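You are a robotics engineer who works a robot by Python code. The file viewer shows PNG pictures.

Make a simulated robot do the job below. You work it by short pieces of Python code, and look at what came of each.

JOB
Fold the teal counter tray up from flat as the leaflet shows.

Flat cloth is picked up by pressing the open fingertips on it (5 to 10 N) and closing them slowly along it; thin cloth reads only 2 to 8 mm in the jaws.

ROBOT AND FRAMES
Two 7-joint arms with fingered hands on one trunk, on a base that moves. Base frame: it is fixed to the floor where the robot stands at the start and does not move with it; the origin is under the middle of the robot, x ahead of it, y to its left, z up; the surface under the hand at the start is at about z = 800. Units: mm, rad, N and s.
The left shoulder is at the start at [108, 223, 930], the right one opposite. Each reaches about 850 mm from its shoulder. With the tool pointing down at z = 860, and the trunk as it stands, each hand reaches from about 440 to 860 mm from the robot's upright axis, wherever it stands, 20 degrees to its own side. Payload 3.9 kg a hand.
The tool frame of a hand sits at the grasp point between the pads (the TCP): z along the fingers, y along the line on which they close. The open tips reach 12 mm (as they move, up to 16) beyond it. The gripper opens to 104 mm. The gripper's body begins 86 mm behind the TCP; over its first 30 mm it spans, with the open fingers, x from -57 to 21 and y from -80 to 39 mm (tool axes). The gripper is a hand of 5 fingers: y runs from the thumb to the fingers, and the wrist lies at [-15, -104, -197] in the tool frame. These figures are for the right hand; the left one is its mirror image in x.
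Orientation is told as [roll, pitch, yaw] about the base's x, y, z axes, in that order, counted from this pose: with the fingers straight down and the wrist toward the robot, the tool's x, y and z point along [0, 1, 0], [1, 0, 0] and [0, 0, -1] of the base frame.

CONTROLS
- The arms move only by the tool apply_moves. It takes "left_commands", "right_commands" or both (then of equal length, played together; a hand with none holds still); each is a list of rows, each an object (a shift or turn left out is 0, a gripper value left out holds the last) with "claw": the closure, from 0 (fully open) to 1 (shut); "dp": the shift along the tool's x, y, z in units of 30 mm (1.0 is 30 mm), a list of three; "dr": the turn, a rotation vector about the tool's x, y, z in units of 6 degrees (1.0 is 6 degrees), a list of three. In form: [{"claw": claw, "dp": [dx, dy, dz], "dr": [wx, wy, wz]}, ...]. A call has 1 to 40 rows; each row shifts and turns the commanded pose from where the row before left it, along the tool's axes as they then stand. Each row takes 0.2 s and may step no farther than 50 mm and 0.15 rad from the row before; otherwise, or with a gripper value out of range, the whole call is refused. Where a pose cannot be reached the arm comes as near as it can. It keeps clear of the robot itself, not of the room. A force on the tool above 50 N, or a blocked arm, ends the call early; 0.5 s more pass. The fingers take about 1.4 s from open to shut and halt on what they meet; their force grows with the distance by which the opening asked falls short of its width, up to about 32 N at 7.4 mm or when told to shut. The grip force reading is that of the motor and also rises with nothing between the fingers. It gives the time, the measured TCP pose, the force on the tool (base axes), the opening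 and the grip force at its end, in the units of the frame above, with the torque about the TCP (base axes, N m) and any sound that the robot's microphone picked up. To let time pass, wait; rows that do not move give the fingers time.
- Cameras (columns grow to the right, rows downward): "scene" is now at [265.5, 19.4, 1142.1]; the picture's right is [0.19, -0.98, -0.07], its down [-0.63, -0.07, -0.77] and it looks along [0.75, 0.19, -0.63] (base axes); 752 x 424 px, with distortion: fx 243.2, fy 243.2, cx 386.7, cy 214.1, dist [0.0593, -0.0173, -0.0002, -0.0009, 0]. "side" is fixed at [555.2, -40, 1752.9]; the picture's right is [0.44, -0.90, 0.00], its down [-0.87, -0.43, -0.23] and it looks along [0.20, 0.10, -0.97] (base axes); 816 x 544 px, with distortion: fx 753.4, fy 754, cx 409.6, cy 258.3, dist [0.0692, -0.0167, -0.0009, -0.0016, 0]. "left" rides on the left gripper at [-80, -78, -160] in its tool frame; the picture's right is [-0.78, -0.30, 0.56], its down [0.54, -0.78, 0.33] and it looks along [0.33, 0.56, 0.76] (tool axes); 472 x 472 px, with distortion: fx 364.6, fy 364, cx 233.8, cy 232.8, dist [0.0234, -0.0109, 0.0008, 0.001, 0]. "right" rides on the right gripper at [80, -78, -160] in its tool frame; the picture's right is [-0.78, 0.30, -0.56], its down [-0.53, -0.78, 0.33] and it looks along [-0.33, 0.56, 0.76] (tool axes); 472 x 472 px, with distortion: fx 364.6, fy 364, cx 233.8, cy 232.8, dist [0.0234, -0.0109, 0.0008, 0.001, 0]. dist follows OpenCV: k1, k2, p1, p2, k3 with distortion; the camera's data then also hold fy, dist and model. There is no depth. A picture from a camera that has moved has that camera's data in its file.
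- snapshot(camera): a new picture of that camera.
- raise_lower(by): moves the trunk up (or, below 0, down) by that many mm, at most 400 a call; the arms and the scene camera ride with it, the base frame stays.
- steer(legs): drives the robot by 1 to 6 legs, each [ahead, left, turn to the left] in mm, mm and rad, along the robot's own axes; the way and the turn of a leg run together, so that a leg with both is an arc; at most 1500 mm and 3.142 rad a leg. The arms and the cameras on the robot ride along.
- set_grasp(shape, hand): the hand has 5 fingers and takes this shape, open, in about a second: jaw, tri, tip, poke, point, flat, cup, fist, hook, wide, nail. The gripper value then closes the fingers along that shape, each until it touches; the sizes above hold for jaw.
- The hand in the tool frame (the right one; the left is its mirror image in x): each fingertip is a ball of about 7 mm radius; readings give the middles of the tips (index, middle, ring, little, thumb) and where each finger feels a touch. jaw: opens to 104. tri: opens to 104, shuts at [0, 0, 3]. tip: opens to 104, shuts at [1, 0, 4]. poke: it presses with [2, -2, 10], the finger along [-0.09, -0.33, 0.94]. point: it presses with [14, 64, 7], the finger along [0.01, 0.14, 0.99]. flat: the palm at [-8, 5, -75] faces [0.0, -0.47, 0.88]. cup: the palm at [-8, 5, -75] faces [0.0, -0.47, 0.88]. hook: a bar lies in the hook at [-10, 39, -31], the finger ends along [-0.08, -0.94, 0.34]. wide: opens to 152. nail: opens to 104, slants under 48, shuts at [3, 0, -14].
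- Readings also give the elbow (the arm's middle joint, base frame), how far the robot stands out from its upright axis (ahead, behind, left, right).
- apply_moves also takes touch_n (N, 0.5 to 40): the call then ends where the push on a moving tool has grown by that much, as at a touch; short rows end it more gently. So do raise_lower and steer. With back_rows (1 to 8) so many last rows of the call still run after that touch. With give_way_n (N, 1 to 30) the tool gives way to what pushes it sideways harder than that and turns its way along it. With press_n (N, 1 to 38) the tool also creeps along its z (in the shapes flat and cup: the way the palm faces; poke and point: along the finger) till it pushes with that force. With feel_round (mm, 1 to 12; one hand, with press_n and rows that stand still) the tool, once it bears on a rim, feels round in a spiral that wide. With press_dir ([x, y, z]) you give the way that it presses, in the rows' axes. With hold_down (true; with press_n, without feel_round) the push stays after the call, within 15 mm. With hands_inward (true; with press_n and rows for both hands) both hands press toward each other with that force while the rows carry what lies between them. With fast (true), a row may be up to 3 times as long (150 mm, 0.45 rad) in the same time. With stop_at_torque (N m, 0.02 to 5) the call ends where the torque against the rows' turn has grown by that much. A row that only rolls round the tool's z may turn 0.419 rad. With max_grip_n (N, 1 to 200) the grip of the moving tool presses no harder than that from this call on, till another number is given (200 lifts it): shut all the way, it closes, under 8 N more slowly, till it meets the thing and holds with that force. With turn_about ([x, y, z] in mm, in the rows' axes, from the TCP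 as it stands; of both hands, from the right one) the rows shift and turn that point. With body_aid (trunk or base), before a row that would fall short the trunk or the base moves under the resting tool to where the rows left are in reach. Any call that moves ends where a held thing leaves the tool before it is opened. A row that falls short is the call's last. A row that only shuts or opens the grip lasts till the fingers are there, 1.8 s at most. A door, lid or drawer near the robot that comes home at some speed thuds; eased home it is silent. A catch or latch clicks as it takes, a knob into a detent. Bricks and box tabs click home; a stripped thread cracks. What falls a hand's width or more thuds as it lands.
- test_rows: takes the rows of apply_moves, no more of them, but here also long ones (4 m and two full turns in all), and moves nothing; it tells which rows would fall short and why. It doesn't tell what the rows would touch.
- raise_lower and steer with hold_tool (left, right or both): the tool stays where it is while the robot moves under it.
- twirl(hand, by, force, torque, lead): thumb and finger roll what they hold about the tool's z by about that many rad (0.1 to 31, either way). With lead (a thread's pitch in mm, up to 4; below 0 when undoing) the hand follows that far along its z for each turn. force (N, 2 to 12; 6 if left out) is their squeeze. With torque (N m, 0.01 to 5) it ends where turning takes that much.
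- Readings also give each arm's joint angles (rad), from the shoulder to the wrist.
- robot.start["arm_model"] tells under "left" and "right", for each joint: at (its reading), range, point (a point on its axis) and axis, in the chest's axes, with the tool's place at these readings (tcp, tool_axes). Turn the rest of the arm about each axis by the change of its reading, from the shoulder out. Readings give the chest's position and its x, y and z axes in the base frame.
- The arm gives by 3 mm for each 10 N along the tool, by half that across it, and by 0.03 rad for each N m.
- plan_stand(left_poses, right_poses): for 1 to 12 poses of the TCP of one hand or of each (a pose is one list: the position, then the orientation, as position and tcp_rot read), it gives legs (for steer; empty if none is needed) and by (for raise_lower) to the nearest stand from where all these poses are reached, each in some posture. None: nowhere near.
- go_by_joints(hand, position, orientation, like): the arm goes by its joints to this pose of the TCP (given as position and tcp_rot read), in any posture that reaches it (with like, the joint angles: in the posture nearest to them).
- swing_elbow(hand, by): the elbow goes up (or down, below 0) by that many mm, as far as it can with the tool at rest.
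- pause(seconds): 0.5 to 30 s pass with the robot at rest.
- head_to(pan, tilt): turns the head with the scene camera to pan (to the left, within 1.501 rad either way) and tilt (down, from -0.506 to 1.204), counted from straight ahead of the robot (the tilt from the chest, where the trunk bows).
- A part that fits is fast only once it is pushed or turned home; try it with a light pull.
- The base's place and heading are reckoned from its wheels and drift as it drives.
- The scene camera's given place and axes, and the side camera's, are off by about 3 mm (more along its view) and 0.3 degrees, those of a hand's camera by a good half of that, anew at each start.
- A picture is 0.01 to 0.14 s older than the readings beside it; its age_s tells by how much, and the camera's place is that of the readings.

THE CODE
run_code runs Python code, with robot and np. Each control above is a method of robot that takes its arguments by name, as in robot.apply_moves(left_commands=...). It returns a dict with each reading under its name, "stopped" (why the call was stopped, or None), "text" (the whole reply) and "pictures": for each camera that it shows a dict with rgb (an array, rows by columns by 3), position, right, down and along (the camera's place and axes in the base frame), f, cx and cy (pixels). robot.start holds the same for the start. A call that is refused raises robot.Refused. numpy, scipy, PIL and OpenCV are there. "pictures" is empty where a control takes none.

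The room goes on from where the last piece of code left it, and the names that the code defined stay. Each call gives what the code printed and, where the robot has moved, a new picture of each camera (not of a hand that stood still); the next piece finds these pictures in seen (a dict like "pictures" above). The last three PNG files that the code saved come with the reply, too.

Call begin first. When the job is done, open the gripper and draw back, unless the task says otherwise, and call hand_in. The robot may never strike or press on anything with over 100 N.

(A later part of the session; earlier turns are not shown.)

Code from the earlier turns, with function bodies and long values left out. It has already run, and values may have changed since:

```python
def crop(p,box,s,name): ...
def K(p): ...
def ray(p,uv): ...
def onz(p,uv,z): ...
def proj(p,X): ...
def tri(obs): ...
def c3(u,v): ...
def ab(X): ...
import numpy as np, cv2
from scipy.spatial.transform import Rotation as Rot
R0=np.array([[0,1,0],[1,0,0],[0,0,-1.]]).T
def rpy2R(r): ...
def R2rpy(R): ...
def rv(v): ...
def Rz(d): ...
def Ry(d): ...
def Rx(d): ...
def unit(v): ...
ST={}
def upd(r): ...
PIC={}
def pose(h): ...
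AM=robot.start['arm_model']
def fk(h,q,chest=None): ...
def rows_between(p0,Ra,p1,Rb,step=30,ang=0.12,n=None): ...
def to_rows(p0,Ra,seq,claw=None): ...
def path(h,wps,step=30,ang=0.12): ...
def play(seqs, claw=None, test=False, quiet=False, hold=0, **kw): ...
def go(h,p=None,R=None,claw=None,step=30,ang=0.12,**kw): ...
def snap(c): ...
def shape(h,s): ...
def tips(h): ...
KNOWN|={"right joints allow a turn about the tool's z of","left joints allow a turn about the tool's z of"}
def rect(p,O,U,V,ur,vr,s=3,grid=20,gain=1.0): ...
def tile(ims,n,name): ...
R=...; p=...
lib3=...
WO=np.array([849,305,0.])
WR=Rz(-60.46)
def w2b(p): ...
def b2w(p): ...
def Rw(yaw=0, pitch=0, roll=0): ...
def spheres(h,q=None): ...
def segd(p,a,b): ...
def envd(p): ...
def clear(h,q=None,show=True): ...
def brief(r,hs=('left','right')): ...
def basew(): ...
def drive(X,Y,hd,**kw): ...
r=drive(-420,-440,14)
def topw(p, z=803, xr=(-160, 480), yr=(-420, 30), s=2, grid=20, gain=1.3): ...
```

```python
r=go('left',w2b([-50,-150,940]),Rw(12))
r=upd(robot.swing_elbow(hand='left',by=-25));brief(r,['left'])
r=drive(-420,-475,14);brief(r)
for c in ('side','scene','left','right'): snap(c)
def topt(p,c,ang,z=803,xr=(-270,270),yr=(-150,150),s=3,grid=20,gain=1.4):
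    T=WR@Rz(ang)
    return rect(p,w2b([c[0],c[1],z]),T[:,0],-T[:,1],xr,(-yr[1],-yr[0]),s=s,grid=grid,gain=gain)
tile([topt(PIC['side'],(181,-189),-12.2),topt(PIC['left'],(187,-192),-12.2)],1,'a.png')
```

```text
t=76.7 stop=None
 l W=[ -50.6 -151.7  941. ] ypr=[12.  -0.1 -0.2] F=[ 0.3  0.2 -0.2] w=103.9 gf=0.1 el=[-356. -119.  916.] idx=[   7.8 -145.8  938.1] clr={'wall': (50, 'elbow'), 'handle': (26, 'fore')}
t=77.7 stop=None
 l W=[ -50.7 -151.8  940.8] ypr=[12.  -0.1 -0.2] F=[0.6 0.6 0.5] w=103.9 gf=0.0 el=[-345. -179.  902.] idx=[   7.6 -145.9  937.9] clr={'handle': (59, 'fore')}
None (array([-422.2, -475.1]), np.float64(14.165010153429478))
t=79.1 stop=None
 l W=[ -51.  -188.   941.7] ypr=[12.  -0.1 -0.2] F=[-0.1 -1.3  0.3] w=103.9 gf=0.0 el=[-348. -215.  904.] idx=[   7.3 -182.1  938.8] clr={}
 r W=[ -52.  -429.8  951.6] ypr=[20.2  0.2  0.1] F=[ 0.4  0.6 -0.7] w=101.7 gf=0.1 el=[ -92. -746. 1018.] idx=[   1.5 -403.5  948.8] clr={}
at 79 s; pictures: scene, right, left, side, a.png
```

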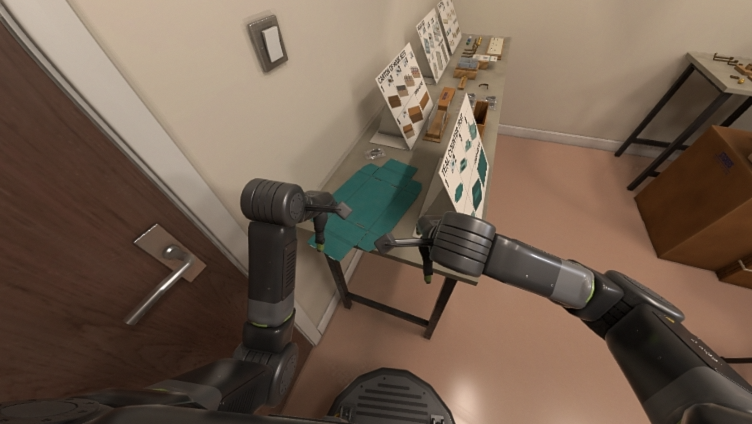

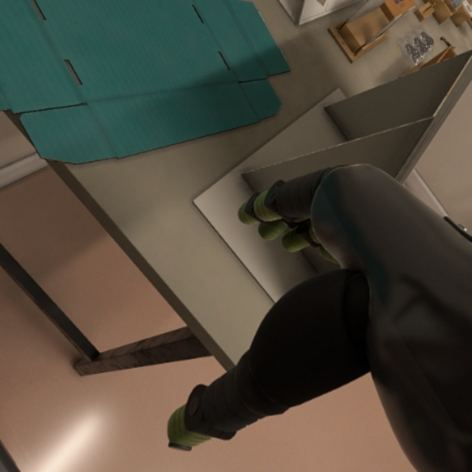

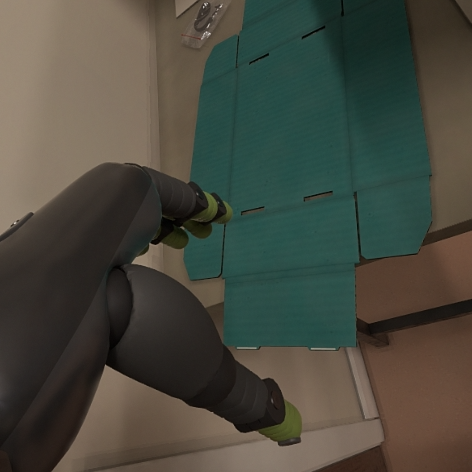

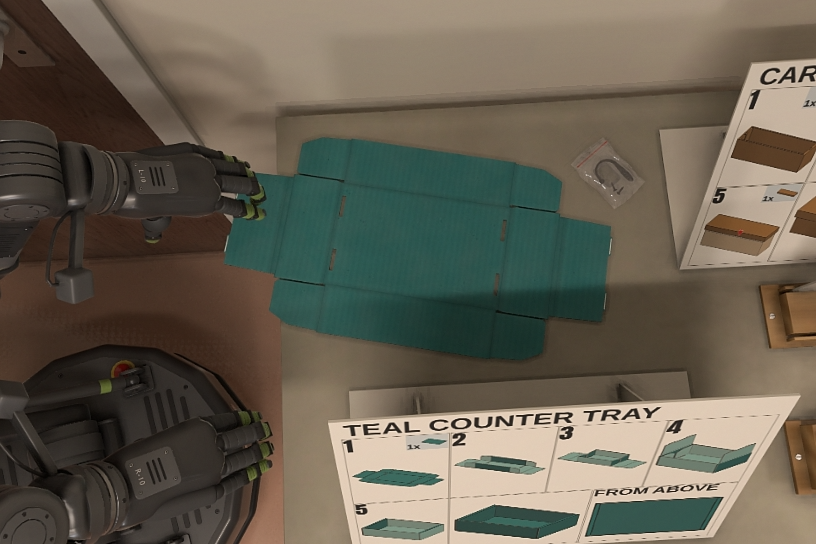

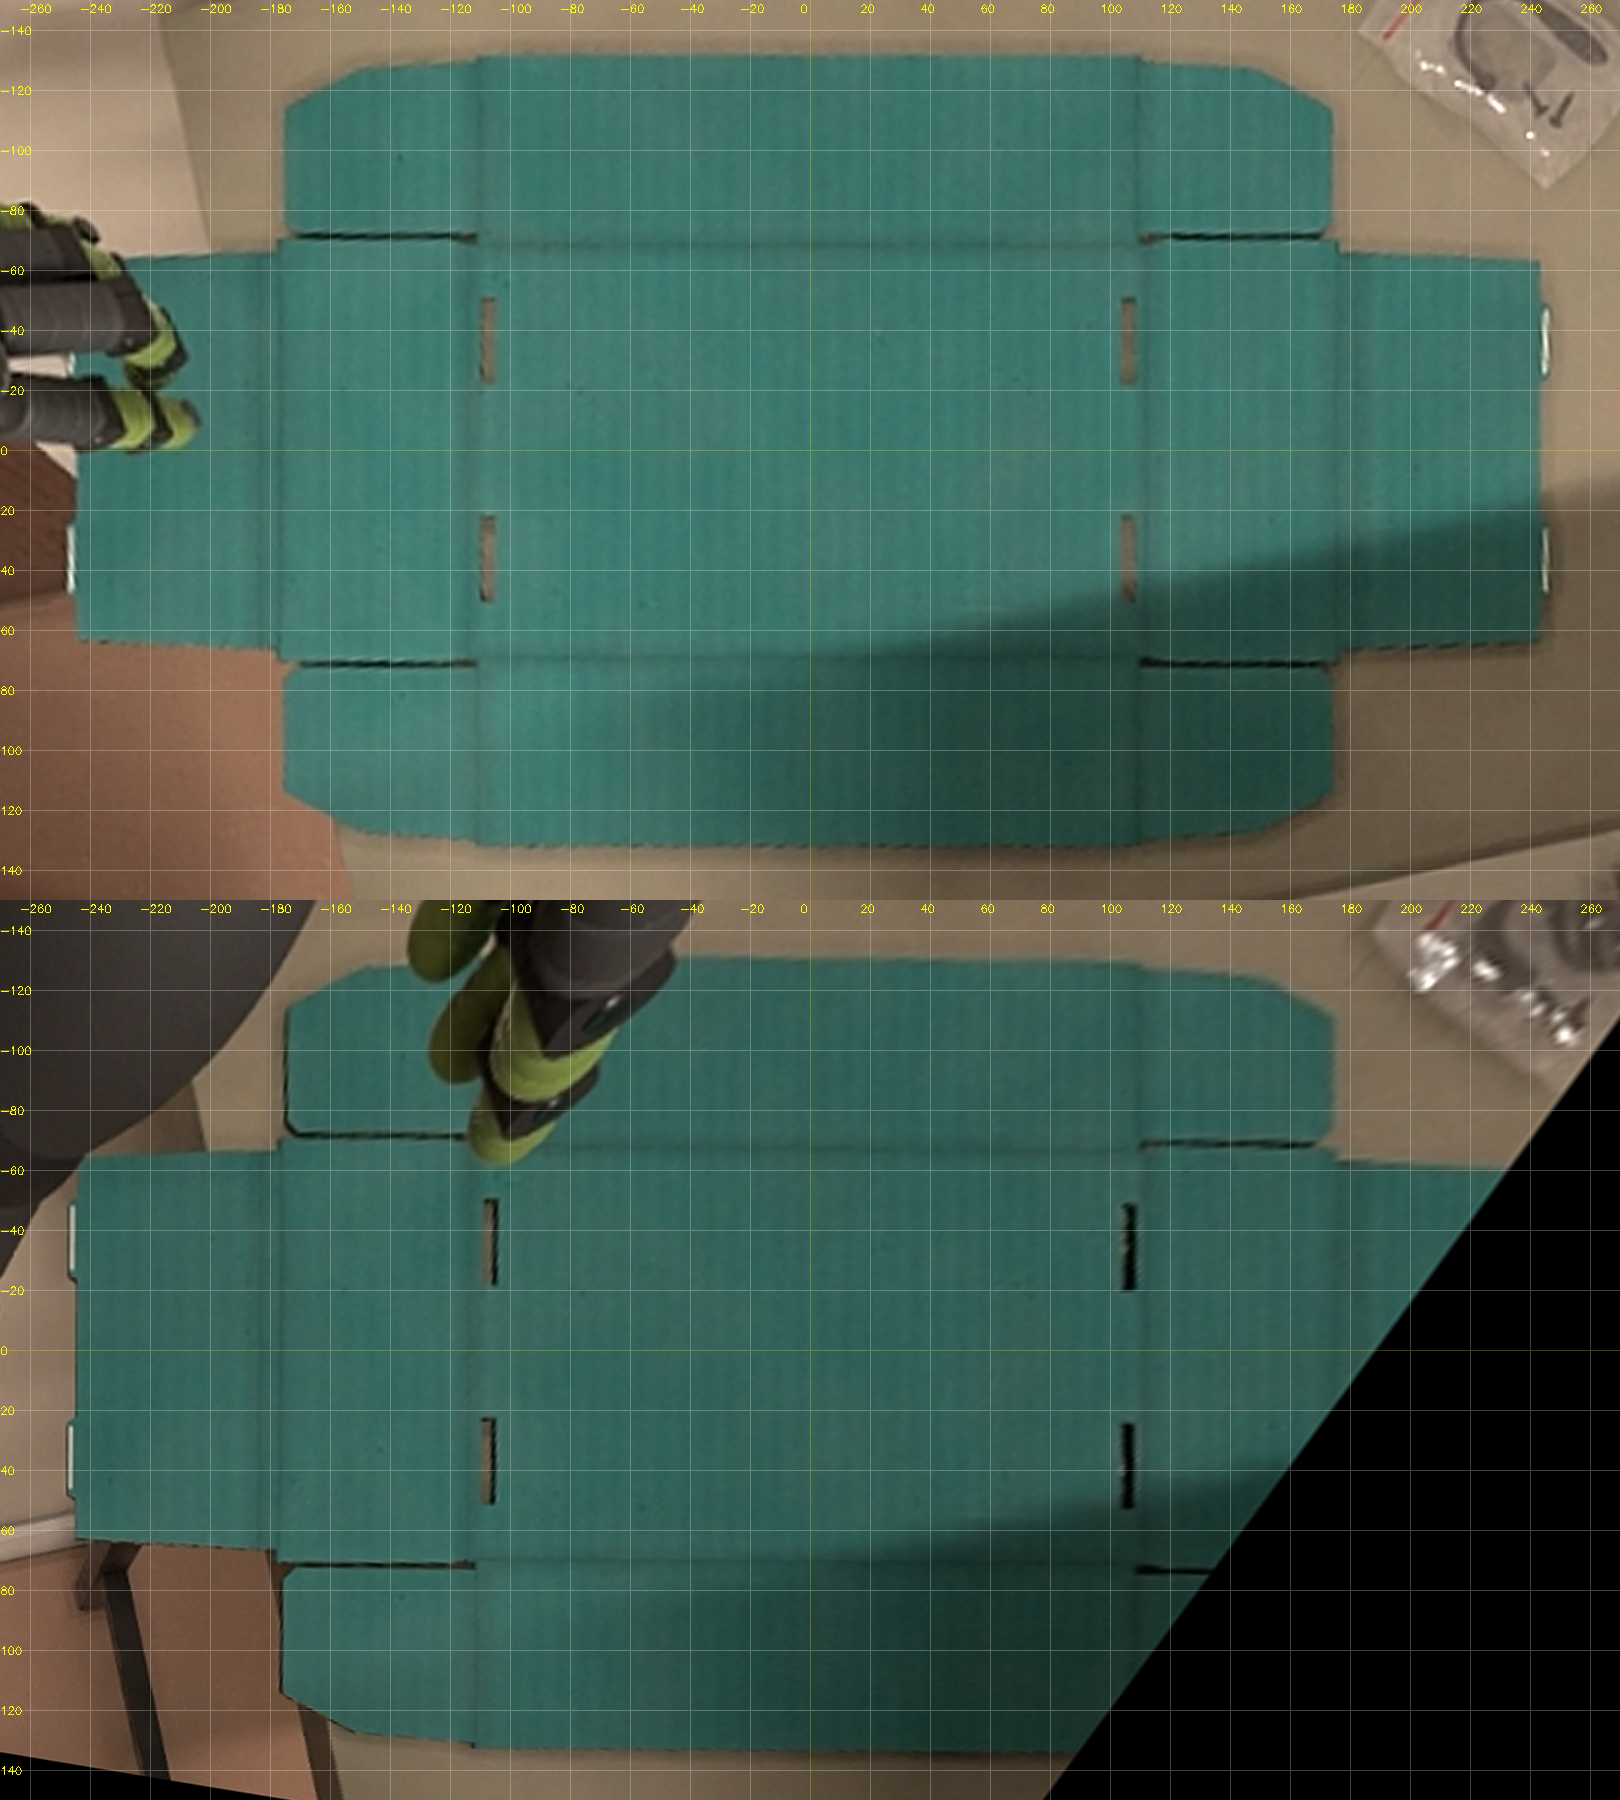

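```python
lib4=r'''
SIDE0={k:np.array(robot.start['pictures']['side'][k],float) for k in ('position','right','down','along')}
SC={'d':np.array([6.,-3.3,0]),'a':-0.4,'c':np.array([181,-189,803.])}
def fixside(p):
    p=dict(p);Q=Rz(SC['a']);c=w2b(SC['c'])
    p['position']=Q@(SIDE0['position']-c)+c+WR@SC['d']
    for k in ('right','down','along'): p[k]=Q@SIDE0[k]
    return p
def upd(r):
    for k,v in r.items():
        if k not in('pictures',): ST[k]=v
    for k,v in (r.get('pictures') or {}).items(): PIC[k]=fixside(v) if k=='side' else v
    return r
def snap(c):
    upd(robot.snapshot(camera=c));return PIC[c]
def ikstep(h,q,p,R,it=6):
    q=np.array(q,float);rg=np.array(AM[h]['range'])
    for _ in range(it):
        t,T,pts,axs=fk(h,q)
        e=np.r_[(p-t)/300,Rot.from_matrix(R@T.T).as_rotvec()]
        if np.linalg.norm(e)<1e-3: break
        J=np.vstack([np.cross(axs,t-pts).T/300,axs.T])
        q=np.clip(q+J.T@np.linalg.solve(J@J.T+1e-3*np.eye(6),e),rg[:,0],rg[:,1])
    return q,np.linalg.norm(e[:3])*300
def simul(seqs,show=True):
    best={};qs={h:ST[h+'_joint angles'] for h in ('left','right')};n=max(len(s) for s in seqs.values());err=0
    for i in range(n):
        for h,s in seqs.items():
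            if i<len(s): qs[h],e=ikstep(h,qs[h],*s[i]);err=max(err,e)
        Sp={h:spheres(h,qs[h]) for h in qs}
        for h in seqs:
            for c,r,nm in Sp[h]:
                for k,v in envd(b2w(c)).items():
                    if k=='table' and nm=='palm': continue
                    if v-r<best.get(h[0]+'-'+k,(1e9,))[0]: best[h[0]+'-'+k]=(round(v-r),nm,i)
        A=np.array([s[0] for s in Sp['left']]);B=np.array([s[0] for s in Sp['right']])
        D=np.linalg.norm(A[:,None]-B[None],axis=2)-np.array([s[1] for s in Sp['left']])[:,None]-np.array([s[1] for s in Sp['right']])[None]
        a,b=np.unravel_index(D.argmin(),D.shape)
        if D[a,b]<best.get('self',(1e9,))[0]: best['self']=(round(D[a,b]),Sp['left'][a][2]+'/'+Sp['right'][b][2],i)
    if show: print('sim n=%d err=%.1f'%(n,err),{k:v for k,v in best.items() if v[0]<80},{h:np.round(qs[h],1).tolist() for h in seqs})
    return min(v[0] for v in best.values()),err
def safe(seqs,margin=15,**kw):
    m,e=simul(seqs)
    if m<margin or e>6: raise Exception('pre-check failed')
    return play(seqs,**kw)
def sgo(h,wps,claw=None,step=30,ang=0.12,**kw):
    return safe({h:path(h,wps,step,ang)},claw={h:claw},**kw)
TR={'c':np.array([186.5,-192.5]),'a':-12.6}
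def t2w(p): return Rz(TR['a'])@np.array(p,float)+[TR['c'][0],TR['c'][1],ZT]
def t2b(p): return w2b(t2w(p))
def b2t(p): return (b2w(p)-[TR['c'][0],TR['c'][1],ZT])@Rz(TR['a'])
def Rt(yaw=0,pitch=0,roll=0): return Rw(yaw+TR['a'],pitch,roll)
ZT=802.
'''
open('/workdir/lib4.py','w').write(lib4); exec(lib4)
r=sgo('left',[(t2b([-25,0,80]),Rt(5)),(t2b([-25,0,25]),Rt(5))])
r=go('left',t2b([-25,0,0]),step=3,touch_n=3)
print(b2t(tips('left')))
print(r['text'])
```

```text
sim n=10 err=0.0 {'l-handle': (69, 'elbow', 7), 'self': (67, 'cam/cam', 0)} {'left': [0.7, 0.0, -0.1, 1.1, 0.3, -1.2, -0.3]}
t=81.7 stop=None
 l W=[ 162.4 -184.3  825.4] ypr=[-7.5 -0.1  0.1] F=[ 0.4  0.2 -0.1] w=103.9 gf=0.0 el=[-239. -148.  989.] idx=[ 219.4 -198.3  822.4] clr={'handle': (21, 'elbow')}
t=83.5 stop=stopped in row 6 (left hand): the force on the tool changed by as much as was asked; the commanded pose now lies on the row's line, as far along as the tool got
 l W=[ 162.3 -184.8  814.9] ypr=[-7.4  0.2  0.2] F=[-0.5  0.7  1.3] w=103.6 gf=0.0 el=[-244. -152.  986.] idx=[ 219.3 -198.7  812.1] clr={'handle': (24, 'elbow')}
  left_touch: [None, [6.8, 62.3, 11.6], None, None, None]
  stopped in row 6 (left hand): the force on the tool changed by as much as was asked; the commanded pose now lies on the row's line, as far along as the tool got
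[[ 33.3   1.1  10.1]
 [ 32.2  17.8   9. ]
 [ 31.2  35.   12.9]
 [ 27.3  50.   32.4]
 [-84.2  -3.   10.1]]
t: 83.5
left_position: [768.2, 72.7, 814.9]
left_tcp_rot: [0.004, -0.003, -1.185]
left_ft_force: [0.4, 0.8, 1.3]
left_ft_torque: [-0.06, 0.01, 0.01]
left_grip_width: 103.6
left_finger_force: 0.0
left_shape: jaw
left_fingertips: [[-6.4, 58.3, 2.9], [10.3, 58.7, 4.1], [27.6, 59.2, 0.3], [42.9, 56.8, -19.2], [0.1, -59.1, 2.6]]
left_touch: [-, [6.8, 62.3, 11.6], -, -, -]
left_joint angles: [0.771, 0.175, -0.44, 1.068, 0.476, -1.072, -0.094]
left_elbow: [596.6, 442.9, 985.5]
right_position: [449.0, 138.7, 951.9]
right_tcp_rot: [0.0, -0.002, -0.702]
right_ft_force: [0.2, -0.6, -0.3]
right_ft_torque: [0.01, 0.03, -0.03]
right_grip_width: 101.7
right_finger_force: 0.1
right_shape: jaw
right_fingertips: [[6.2, 59.3, 3.0], [-10.6, 59.5, 4.8], [-28.1, 59.4, -0.1], [-42.8, 55.4, -18.4], [-0.2, -59.6, 1.9]]
right_joint angles: [0.885, 0.433, -1.112, 2.286, -2.702, 1.895, -1.934]
right_elbow: [153.9, 18.1, 1019.5]
left joints allow a turn about the tool's z of: [0.873, -1.571]
trunk travel left (down, up): [-324.0, 67.0]
robot x, y, heading: [227.6, 438.2, -0.808]
stands out: [714.0, 352.0, 342.0, 415.0]
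chest position: [212.4, 453.9, 1210.3]
chest axes: [[0.6878, -0.7256, -0.0192], [0.7258, 0.6879, -0.0001], [0.0132, -0.0139, 0.9998]]
head pan, tilt: [0.099, 0.85]
stopped in row 6 (left hand): the force on the tool changed by as much as was asked; the commanded pose now lies on the row's line, as far along as the tool got
at 84 s; pictures: scene, left, side
```

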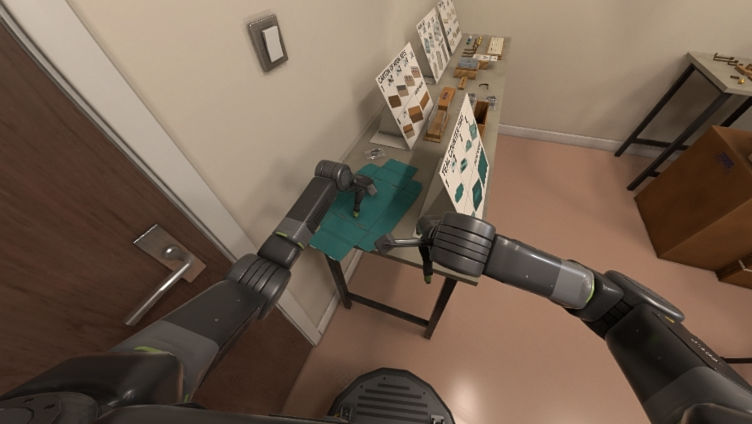

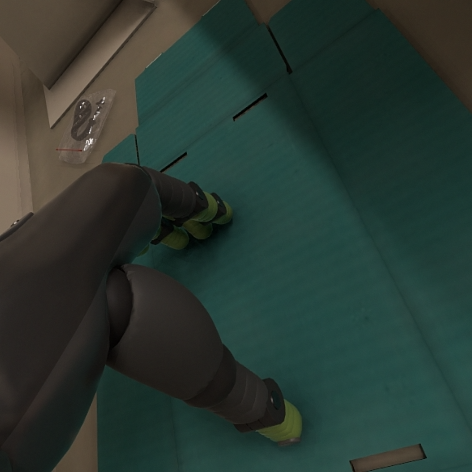

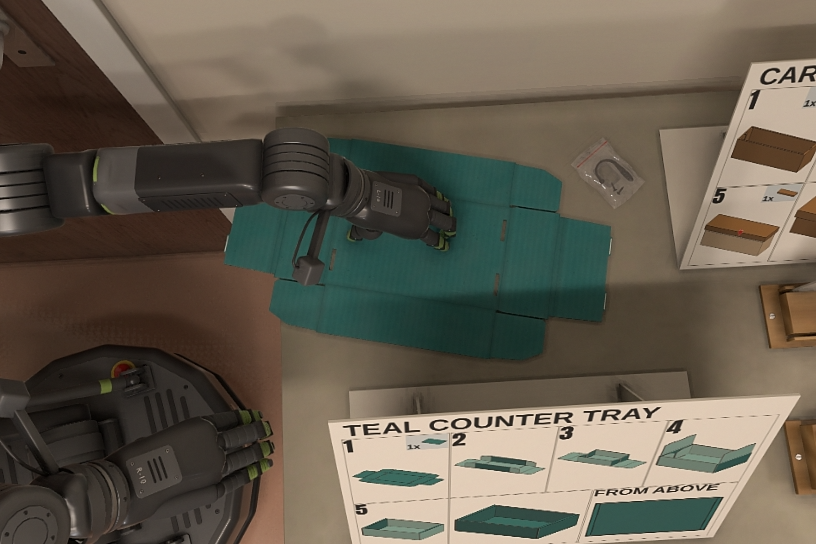

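```python
ZT=803.
KNOWN|={'left_touch','right_touch'}
def brief(r,hs=('left','right')):
    s='t=%.1f stop=%s'%(r['t'],r['stopped'])
    for h in hs:
        R=WR.T@rpy2R(r[h+'_tcp_rot'])@R0.T;e=Rot.from_matrix(R).as_euler('xyz',degrees=True)
        s+='\n %s W=%s ypr=%s F=%s w=%.1f gf=%.1f el=%s idxT=%s'%(h[0],b2w(r[h+'_position']),np.array([e[2],-e[1],e[0]]),np.array(r[h+'_ft_force'])@WR,r[h+'_grip_width'],r[h+'_finger_force'],np.round(b2w(r[h+'_elbow'])),b2t(tips(h)[0]))
        s+=' clr=%s'%{k:v for k,v in clear(h,show=False).items() if v[0]<70 and k!='table'}
        if h+'_touch' in r: s+=' touch=%s'%r[h+'_touch']
    for k in r:
        if k not in KNOWN and not k.startswith('stopped in'): s+='\n  %s: %s'%(k,r[k])
    print(s)
r=sgo('right',[(w2b([-90,-530,950]),Rw(25))])
r=upd(robot.swing_elbow(hand='left',by=-15));brief(r,['left'])
r=play({'left':[pose('left')]*3},press_n=5)
p,R=pose('left')
r=sgo('left',[(p+WR@[-60,-15,0],Rz(5)@R)],step=8,ang=0.03,press_n=5)
```

```text
sim n=4 err=25.6 {} {'right': [0.7, 0.8, -1.0, 2.5, -2.6, 1.7, -2.0]}
Traceback (most recent call last):
  File "code14", line 14, in <module>
    r=sgo('right',[(w2b([-90,-530,950]),Rw(25))])
Exception: pre-check failed
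at 84 s; pictures: none, as the robot has not moved
```

```python
r=sgo('right',[(w2b([-30,-520,890]),Rw(25))])
r=upd(robot.swing_elbow(hand='left',by=-15));brief(r,['left'])
r=play({'left':[pose('left')]*3},press_n=5)
p,R=pose('left')
r=sgo('left',[(p+WR@[-60,-15,0],Rz(5)@R)],step=8,ang=0.03,press_n=5)
```

```text
sim n=4 err=0.0 {'r-leaf': (64, 'palm', 3)} {'right': [0.7, 0.8, -1.1, 2.3, -2.7, 1.5, -2.1]}
t=85.6 stop=None
 r W=[ -32.5 -519.2  889.2] ypr=[24.8 -0.  -0.2] F=[ 0.2 -0.9  0.8] w=101.7 gf=0.1 el=[-132. -877. 1059.] idxT=[ -99.1 -325.6   83.2] clr={'leaf': (67, 'palm')}
t=86.4 stop=None
 l W=[ 162.7 -187.   815.3] ypr=[-7.4  0.1  0.1] F=[0.1 0.3 0.5] w=103.4 gf=0.2 el=[-241. -189.  976.] idxT=[34.3 -1.   9.4] clr={'handle': (63, 'elbow')}
t=87.2 stop=None
 l W=[ 162.2 -185.   813.6] ypr=[-7.5  0.6  0.3] F=[-0.8 -0.4  4.3] w=103.8 gf=0.0 el=[-239. -187.  975.] idxT=[33.3  0.8  8.3] clr={'handle': (63, 'elbow')} touch=[None, [8.3, 61.0, 11.4], None, None, None]
  left_mean force: [-0.41, 0.52, 2.47]
  right_mean force: [0.14, -0.31, 0.26]
sim n=8 err=0.1 {'l-handle': (64, 'elbow', 0)} {'left': [0.5, 0.1, -0.2, 1.4, 0.2, -1.2, -0.1]}
t=89.4 stop=None
 l W=[ 104.1 -200.5  813.6] ypr=[-2.7  0.8  0.1] F=[ 0.7 -0.5  5.9] w=103.4 gf=0.2 el=[-298. -197.  929.] idxT=[-20.1 -22.1   8.5] clr={} touch=[None, [10.8, 60.7, 11.1], None, None, None]
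at 89 s; pictures: scene, right, left, side
```

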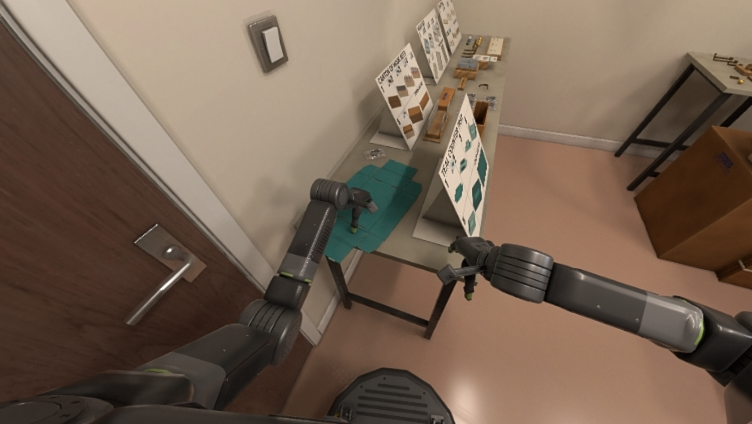

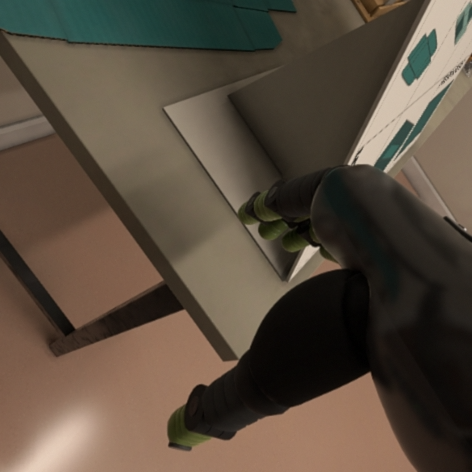

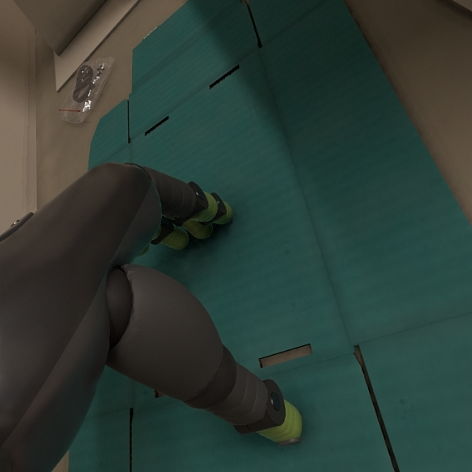

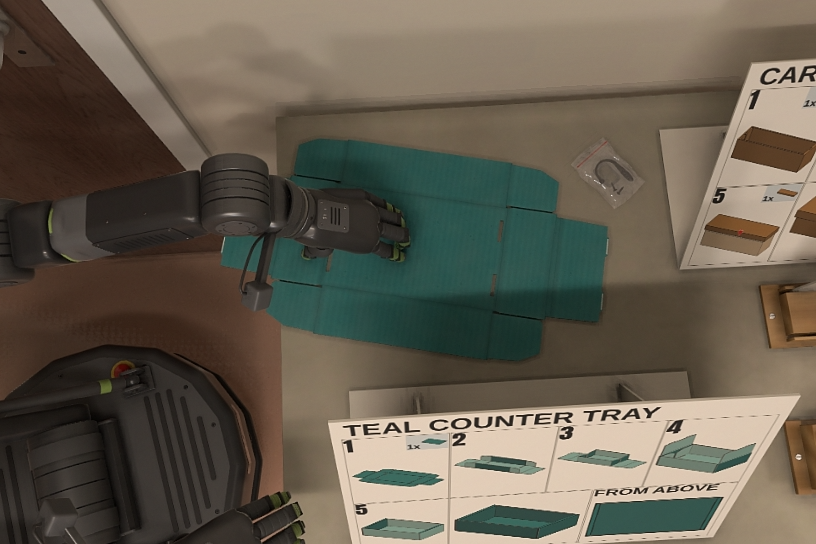

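```python
p,R=pose('left')
r=sgo('left',[(p+[0,0,90],R),(w2b([-20,-200,900]),Rw(0,20))])
r=drive(-530,-470,14);brief(r)
upd(robot.apply_moves(left_commands=[{'claw':0.55}]))
r=sgo('left',[(w2b([-130,-170,880]),Rw(-5,60)),(w2b([-115,-140,815]),Rw(-5,75))])
print(ST['left_fingertips'])
snap('side');snap('left')
tile([topt(PIC['side'],TR['c'],TR['a'],s=2.5),topt(PIC['left'],TR['c'],TR['a'],s=2.5)],1,'a.png')
```

```text
sim n=8 err=0.0 {'l-handle': (70, 'elbow', 2)} {'left': [0.1, 0.2, -0.1, 2.2, 0.2, -1.2, -0.0]}
t=91.7 stop=None
 l W=[ -23.8 -201.9  898.4] ypr=[-0.2 19.3  0.3] F=[-0.1 -0.6 -0.5] w=103.5 gf=0.0 el=[-451. -134.  907.] idxT=[-147.1  -49.3  111.9] clr={'wall': (66, 'elbow'), 'handle': (58, 'fore')}
None (array([-534.6, -471.8]), np.float64(13.878531255864075))
t=93.4 stop=None
 l W=[-133.8 -197.2  898.2] ypr=[-0.2 19.3  0.3] F=[-0.1 -0.2 -0.5] w=103.5 gf=0.0 el=[-558. -128.  906.] idxT=[-255.5  -68.7  111.7] clr={'wall': (62, 'elbow'), 'handle': (61, 'fore')}
 r W=[-142.3 -514.   890.8] ypr=[24.9  0.1 -0.1] F=[-0.2 -0.2  0. ] w=101.7 gf=0.0 el=[-241. -874. 1057.] idxT=[-207.5 -344.5   84.9] clr={}
sim n=9 err=0.0 {'l-wall': (53, 'elbow', 6), 'l-handle': (57, 'fore', 1)} {'left': [-0.0, 0.4, -0.3, 1.3, 0.2, 0.8, 0.2]}
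t=97.3 stop=None
 l W=[-114.4 -138.5  814.9] ypr=[-4.5 75.1 -0.4] F=[ 0.7  0.1 -0.2] w=46.4 gf=0.0 el=[-597. -132.  907.] idxT=[-292.7  -17.    39.7] clr={'wall': (60, 'fore')}
[[-5.8, 29.9, 4.5], [10.9, 30.8, 3.9], [27.6, 31.0, -0.5], [42.4, 32.9, -11.7], [-0.2, -31.7, 2.9]]
at 97 s; pictures: scene, right, left, side, a.png
```

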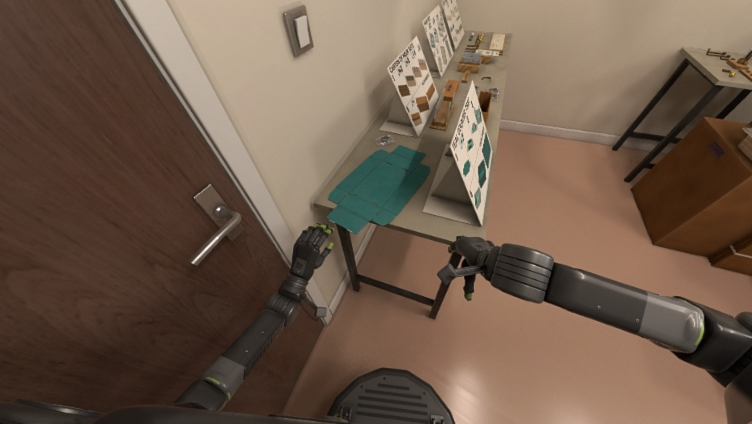

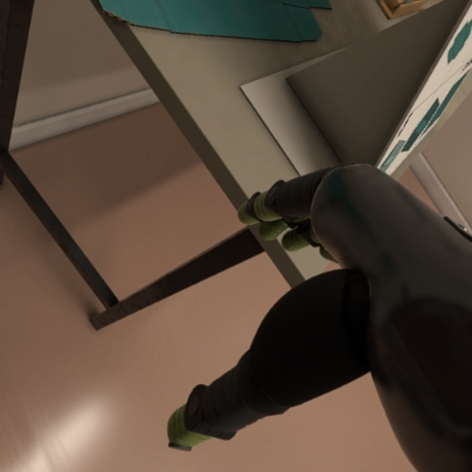

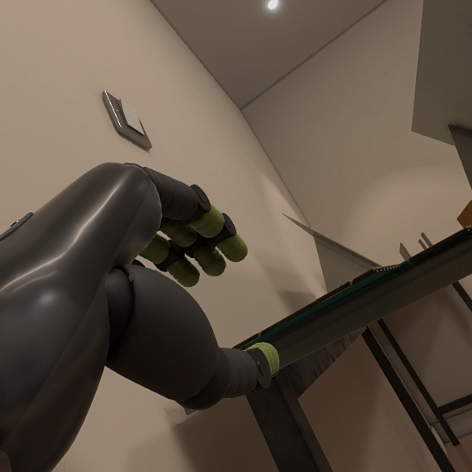

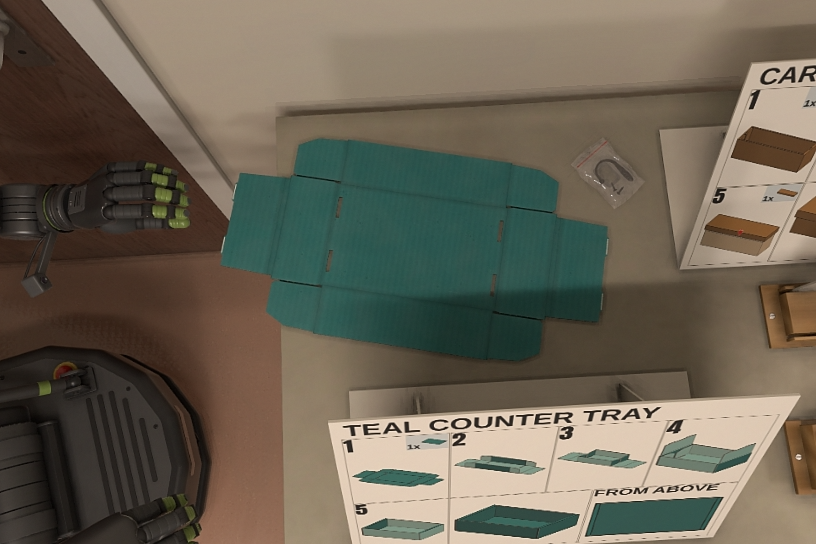

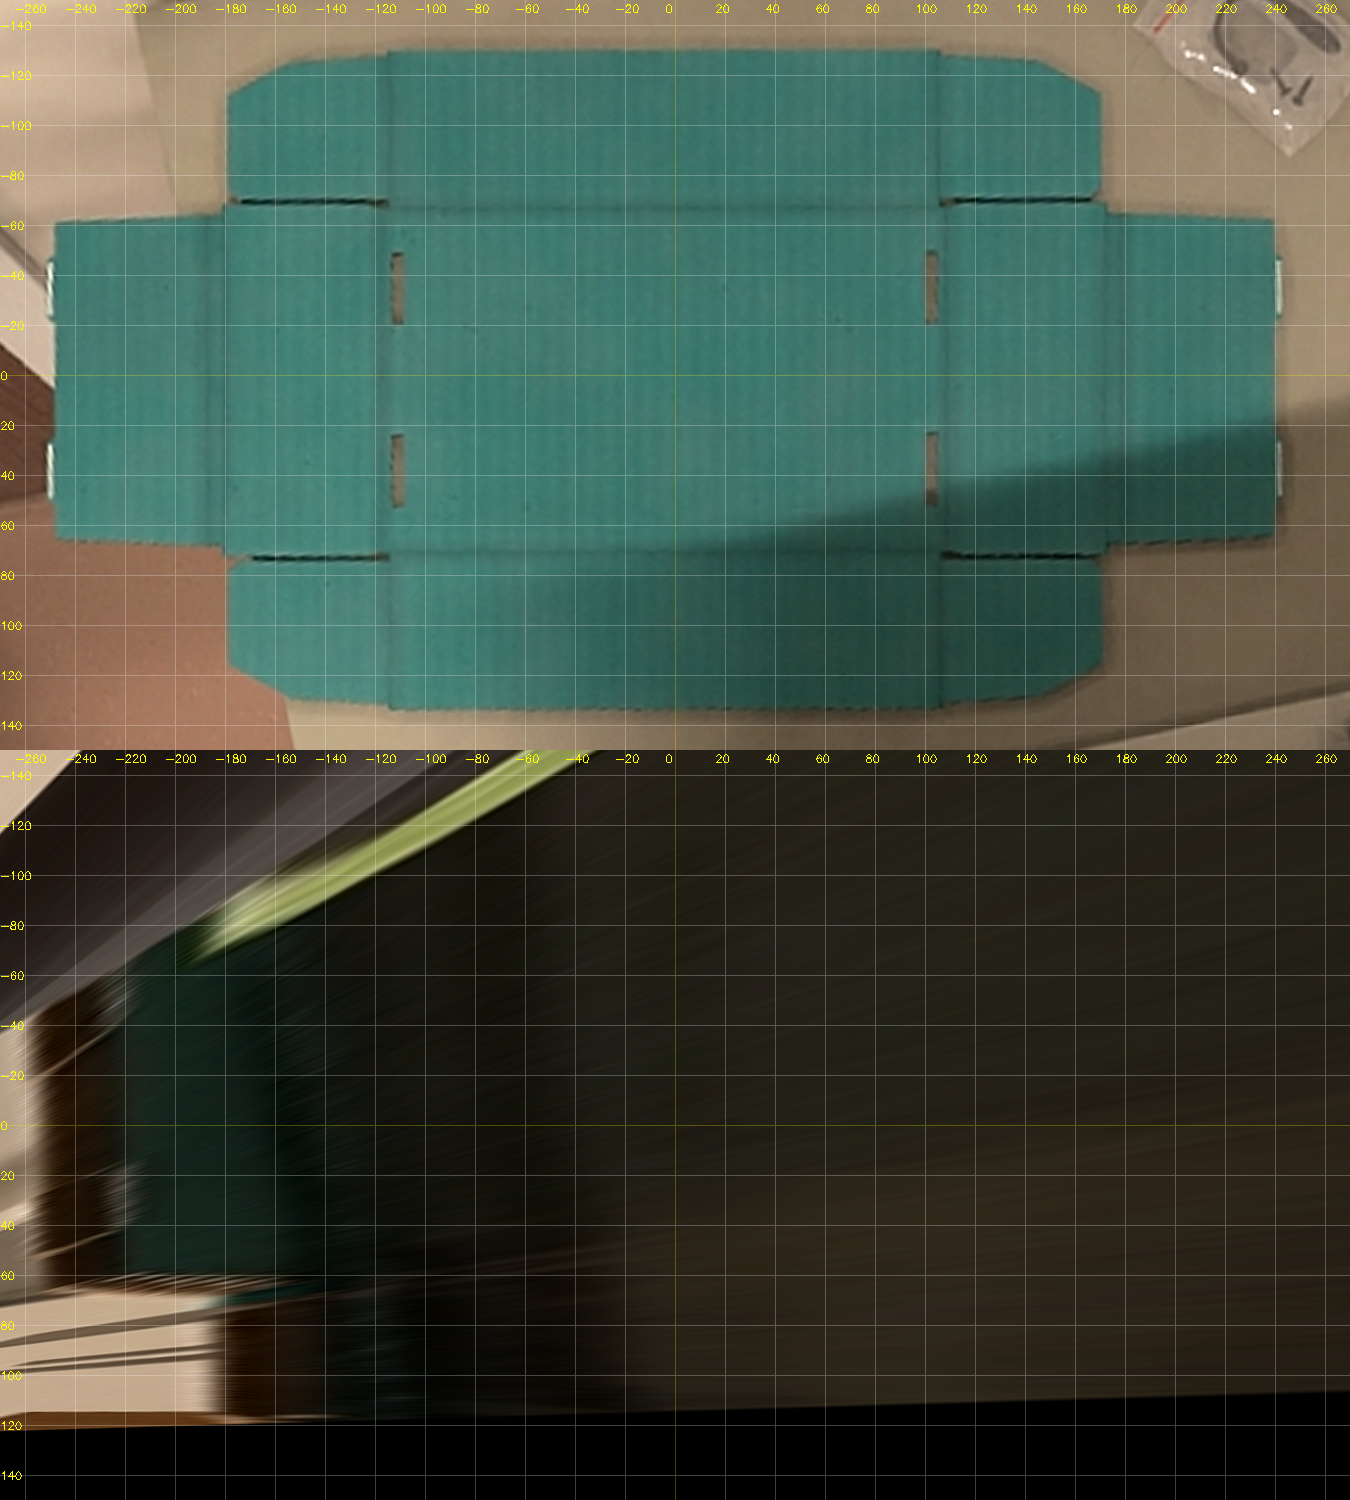

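```python
lib5=r'''
ANG=dict(L=0,R=0,NL=0,NR=0,FL=0,FR=0,N=0,F=0,Ns=0,Fs=0,Ni=0,Fi=0)
def model(A=None):
    A=A or ANG;out={}
    out['base']=np.array([[-111,-69,0],[111,-69,0],[111,69,0],[-111,69,0.]])
    for s,n in ((1,'L'),(-1,'R')):
        t=np.radians(A[n]);u=np.array([0,s*np.cos(t),np.sin(t)]);nn=np.array([0,-s*np.sin(t),np.cos(t)]);o=np.array([0,s*69.,0]);ex=np.array([1.,0,0])
        out[n]=np.array([o-110.5*ex,o+110.5*ex,o+110.5*ex+63*u,o-110.5*ex+63*u])
        for e,m in ((-1,'N'),(1,'F')):
            f=np.radians(A[m+n]);d=e*ex*np.cos(f)+nn*np.sin(f)
            out[m+n]=np.array([o+e*110.5*ex+a*d+b*u for a,b in ((0,3),(61,3),(64.5,7),(64.5,44),(40,58),(0,61))])
    for e,m in ((-1,'N'),(1,'F')):
        o=np.array([e*111.,0,0]);t=0;ey=np.array([0,1.,0])
        for k,l,w0,w1 in ((m,66,70.5,70.5),(m+'s',6.5,66.5,66.5),(m+'i',61,66.5,63)):
            t+=np.radians(A[k]);u=np.array([e*np.cos(t),0,np.sin(t)])
            out[k]=np.array([o-w0*ey,o+w0*ey,o+l*u+w1*ey,o+l*u-w1*ey]);o=o+l*u
        for s in (1,-1): out['slot'+m+str(s)]=np.array([[e*104.5,s*22,0],[e*109,s*22,0],[e*109,s*50,0],[e*104.5,s*50,0]])
    return out
def overlay(cam,s=2.5,box=None,A=None,gain=1.4,wire=True,pad=25,size=None):
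    p=PIC[cam] if isinstance(cam,str) else cam
    M=model(A);uv={}
    for k,v in M.items():
        X=np.array([t2b(x) for x in v])
        if ((X-p['position'])@p['along']).min()>15: uv[k]=proj(p,X)
    H,W=p['rgb'].shape[:2]
    if box is None:
        al=np.vstack(list(uv.values())) if uv else np.array([[0,0],[W,H]]);box=(int(np.clip(al[:,0].min()-pad,0,W-60)),int(np.clip(al[:,1].min()-pad,0,H-60)),int(np.clip(al[:,0].max()+pad,60,W)),int(np.clip(al[:,1].max()+pad,60,H)))
    if size: s=size/max(box[2]-box[0],box[3]-box[1])
    im=cv2.resize(p['rgb'][box[1]:box[3],box[0]:box[2]],None,fx=s,fy=s,interpolation=cv2.INTER_CUBIC)
    im=np.clip(im*float(gain),0,255).astype('u1')
    if wire:
        ov=im.copy()
        for k,v in uv.items():
            q=np.clip(((v-box[:2]+.5)*s-.5)*16,-1e5,1e5).astype(np.int32);cv2.polylines(ov,[q],True,(255,60,60),1,cv2.LINE_AA,4)
        im=cv2.addWeighted(im,.35,ov,.65,0)
    return im
def show(cams=('side',),fresh=True,name='a.png',n=2,size=900,**kw):
    if fresh:
        for c in cams: snap(c)
    tile([overlay(c,size=size,**kw) for c in cams],min(n,len(cams)),name)
'''
open('/workdir/lib5.py','w').write(lib5); exec(lib5)
TR['c']=np.array([181.8,-193]);TR['a']=-12.5
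r=sgo('left',[(t2b([-270,-3,1.5]),Rt(3,80)),(t2b([-233,-3,1.5]),Rt(3,80))],step=15)
r=upd(robot.apply_moves(left_commands=[{'claw':0.8}]));print(b2t(tips('left')))
r=upd(robot.apply_moves(left_commands=[{'claw':1.0},{},{}],max_grip_n=10));brief(r,['left']);print(b2t(tips('left')))
show(('side','left'))
```

```text
sim n=6 err=0.0 {'l-wall': (43, 'fore', 2)} {'left': [0.3, 0.3, -0.4, 0.9, 0.2, 1.1, 0.3]}
t=99.1 stop=None
 l W=[ -46.5 -145.5  804.3] ypr=[-9.6 80.   0.1] F=[ 0.4 -0.5  0.2] w=46.4 gf=0.0 el=[-497. -138.  911.] idxT=[-223.2   -8.3   30. ] clr={'wall': (50, 'fore')}
[[-225.8   -9.4   18.4]
 [-227.2    8.1   18.3]
 [-231.4   23.1   19.8]
 [-244.2   38.8   23.8]
 [-233.1   -4.5  -17.9]]
t=103.0 stop=None
 l W=[ -46.3 -146.2  804.6] ypr=[-10.7  80.1   1.2] F=[-0.5  0.7  1.4] w=0.0 gf=10.2 el=[-498. -134.  913.] idxT=[-228.8   -8.8    5.8] clr={'wall': (50, 'fore')} touch=[[-6.6, 0.3, 4.7], [11.1, -0.2, 5.9], [28.0, -1.3, 2.3], None, [-0.4, -3.7, 2.0]]
  left_mean force: [-0.23, 0.17, 0.22]
  right_mean force: [0.01, 0.02, -0.14]
[[-228.8   -8.8    5.8]
 [-227.8    8.     6.1]
 [-232.1   24.     5.3]
 [-245.9   37.9    6.1]
 [-231.7   -3.2   -7.2]]
at 103 s; pictures: scene, left, side, a.png
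```

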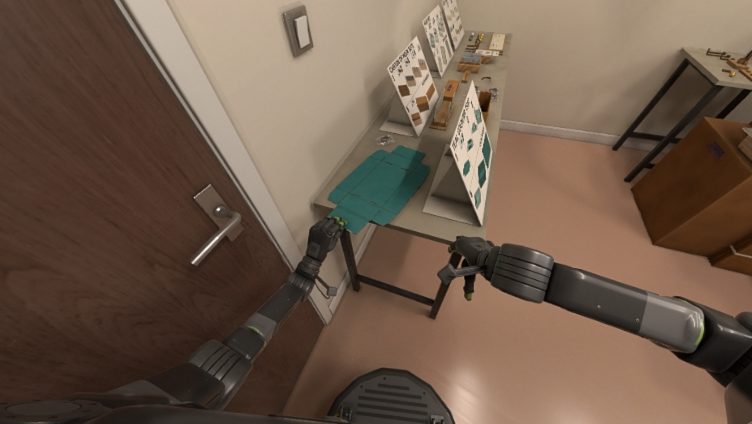

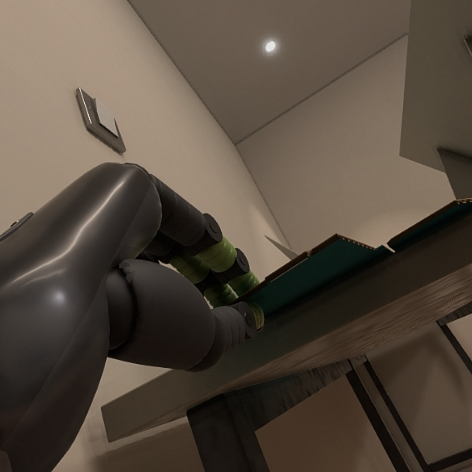

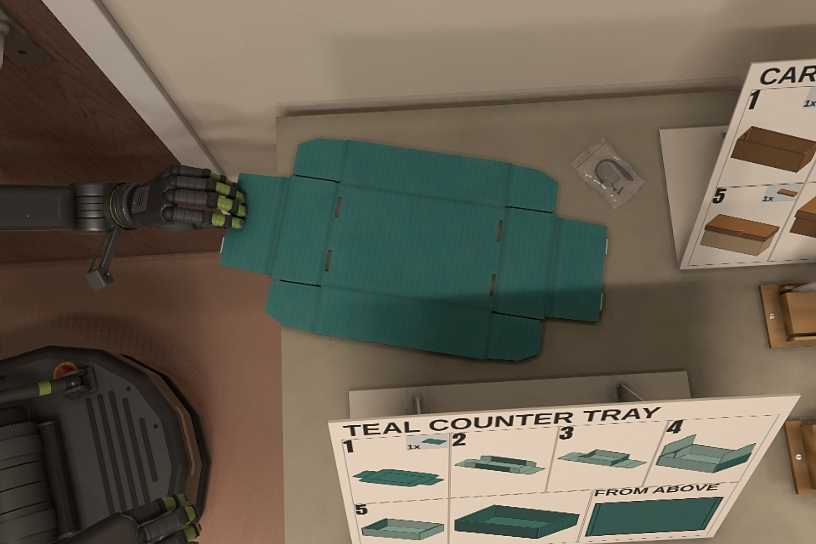

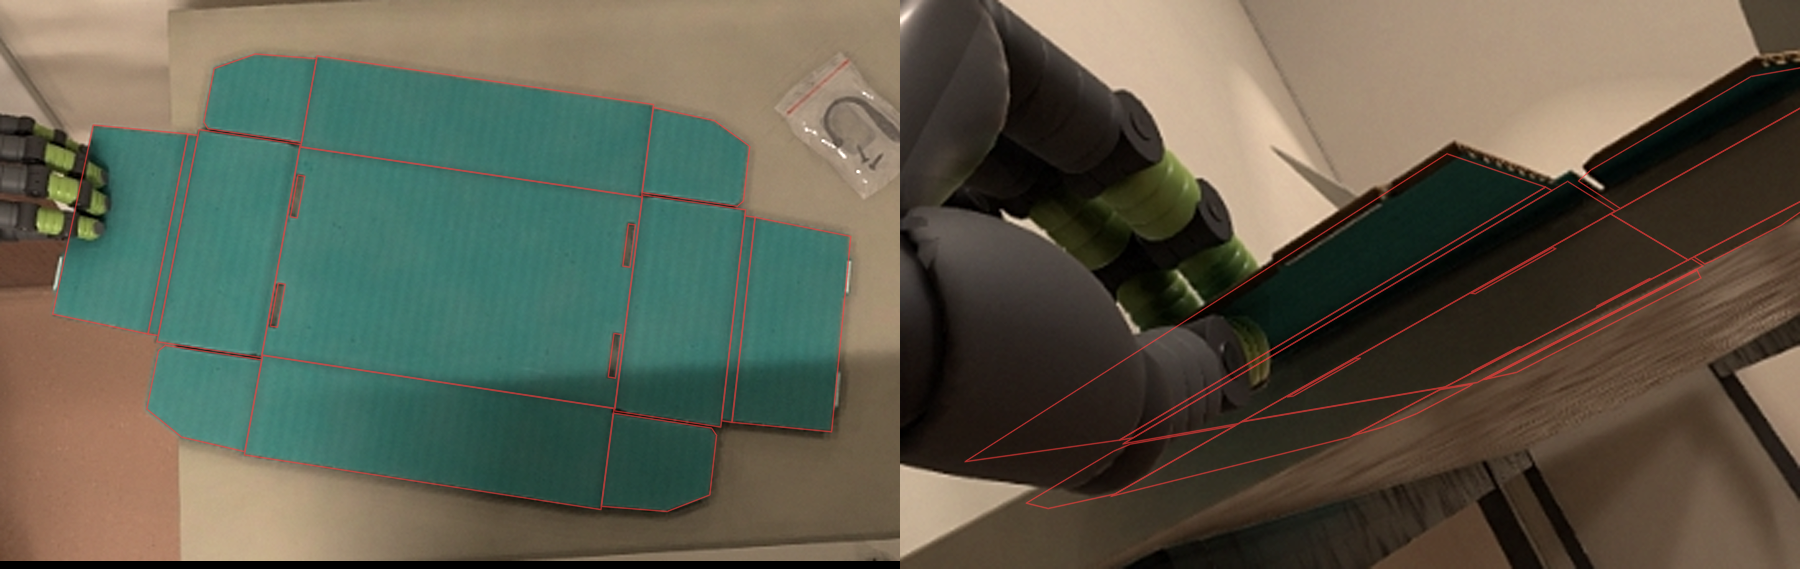

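```python
def carry(h,c,a,n=None,test=False,dz=0,**kw):
    p,R=pose(h);pl=b2t(p);c0=TR['c'].copy();a0=TR['a'];c=np.array(c,float)
    n=n or int(max(4,np.linalg.norm(c-c0)/8,abs(a-a0)/1.5));seq=[]
    for i in range(1,n+1):
        s=i/n;cc=c0+(c-c0)*s;aa=a0+(a-a0)*s
        seq.append((w2b(Rz(aa)@pl+[cc[0],cc[1],ZT+dz*s]),Rz(aa-a0)@R))
    if test: simul({h:seq});return play({h:seq},test=True)
    r=safe({h:seq},**kw)
    if not r['stopped']: TR['c']=c;TR['a']=a
    return r
carry('left',(65,-230),17,test=True)
r=carry('left',(120,-208),0)
show(('side',))
```

```text
sim n=19 err=0.2 {'l-wall': (65, 'fore', 0)} {'left': [-0.3, -0.2, -0.3, 1.3, 0.2, 1.0, -0.4]}
every row is in reach
left fingertips at the last pose, as now bent (base frame): [[508.0, 287.0, 810.0], [520.0, 298.0, 810.0], [528.0, 314.0, 809.0], [527.0, 333.0, 810.0], [510.0, 293.0, 796.0]]
sim n=8 err=0.0 {'l-wall': (65, 'fore', 0)} {'left': [-0.1, 0.2, -0.3, 1.2, 0.2, 0.9, -0.1]}
t=105.3 stop=None
 l W=[-113.7 -211.1  804.4] ypr=[ 0.4 79.9  2.5] F=[ 0.7 -0.4  0.6] w=0.0 gf=10.2 el=[-592. -209.  885.] idxT=[-279.3  -86.7    6. ] clr={} touch=[[-6.8, -0.1, 3.5], [11.1, 0.1, 4.8], [27.5, -1.2, 1.3], None, [0.3, -3.6, 2.0]]
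at 105 s; pictures: scene, left, side, a.png
```

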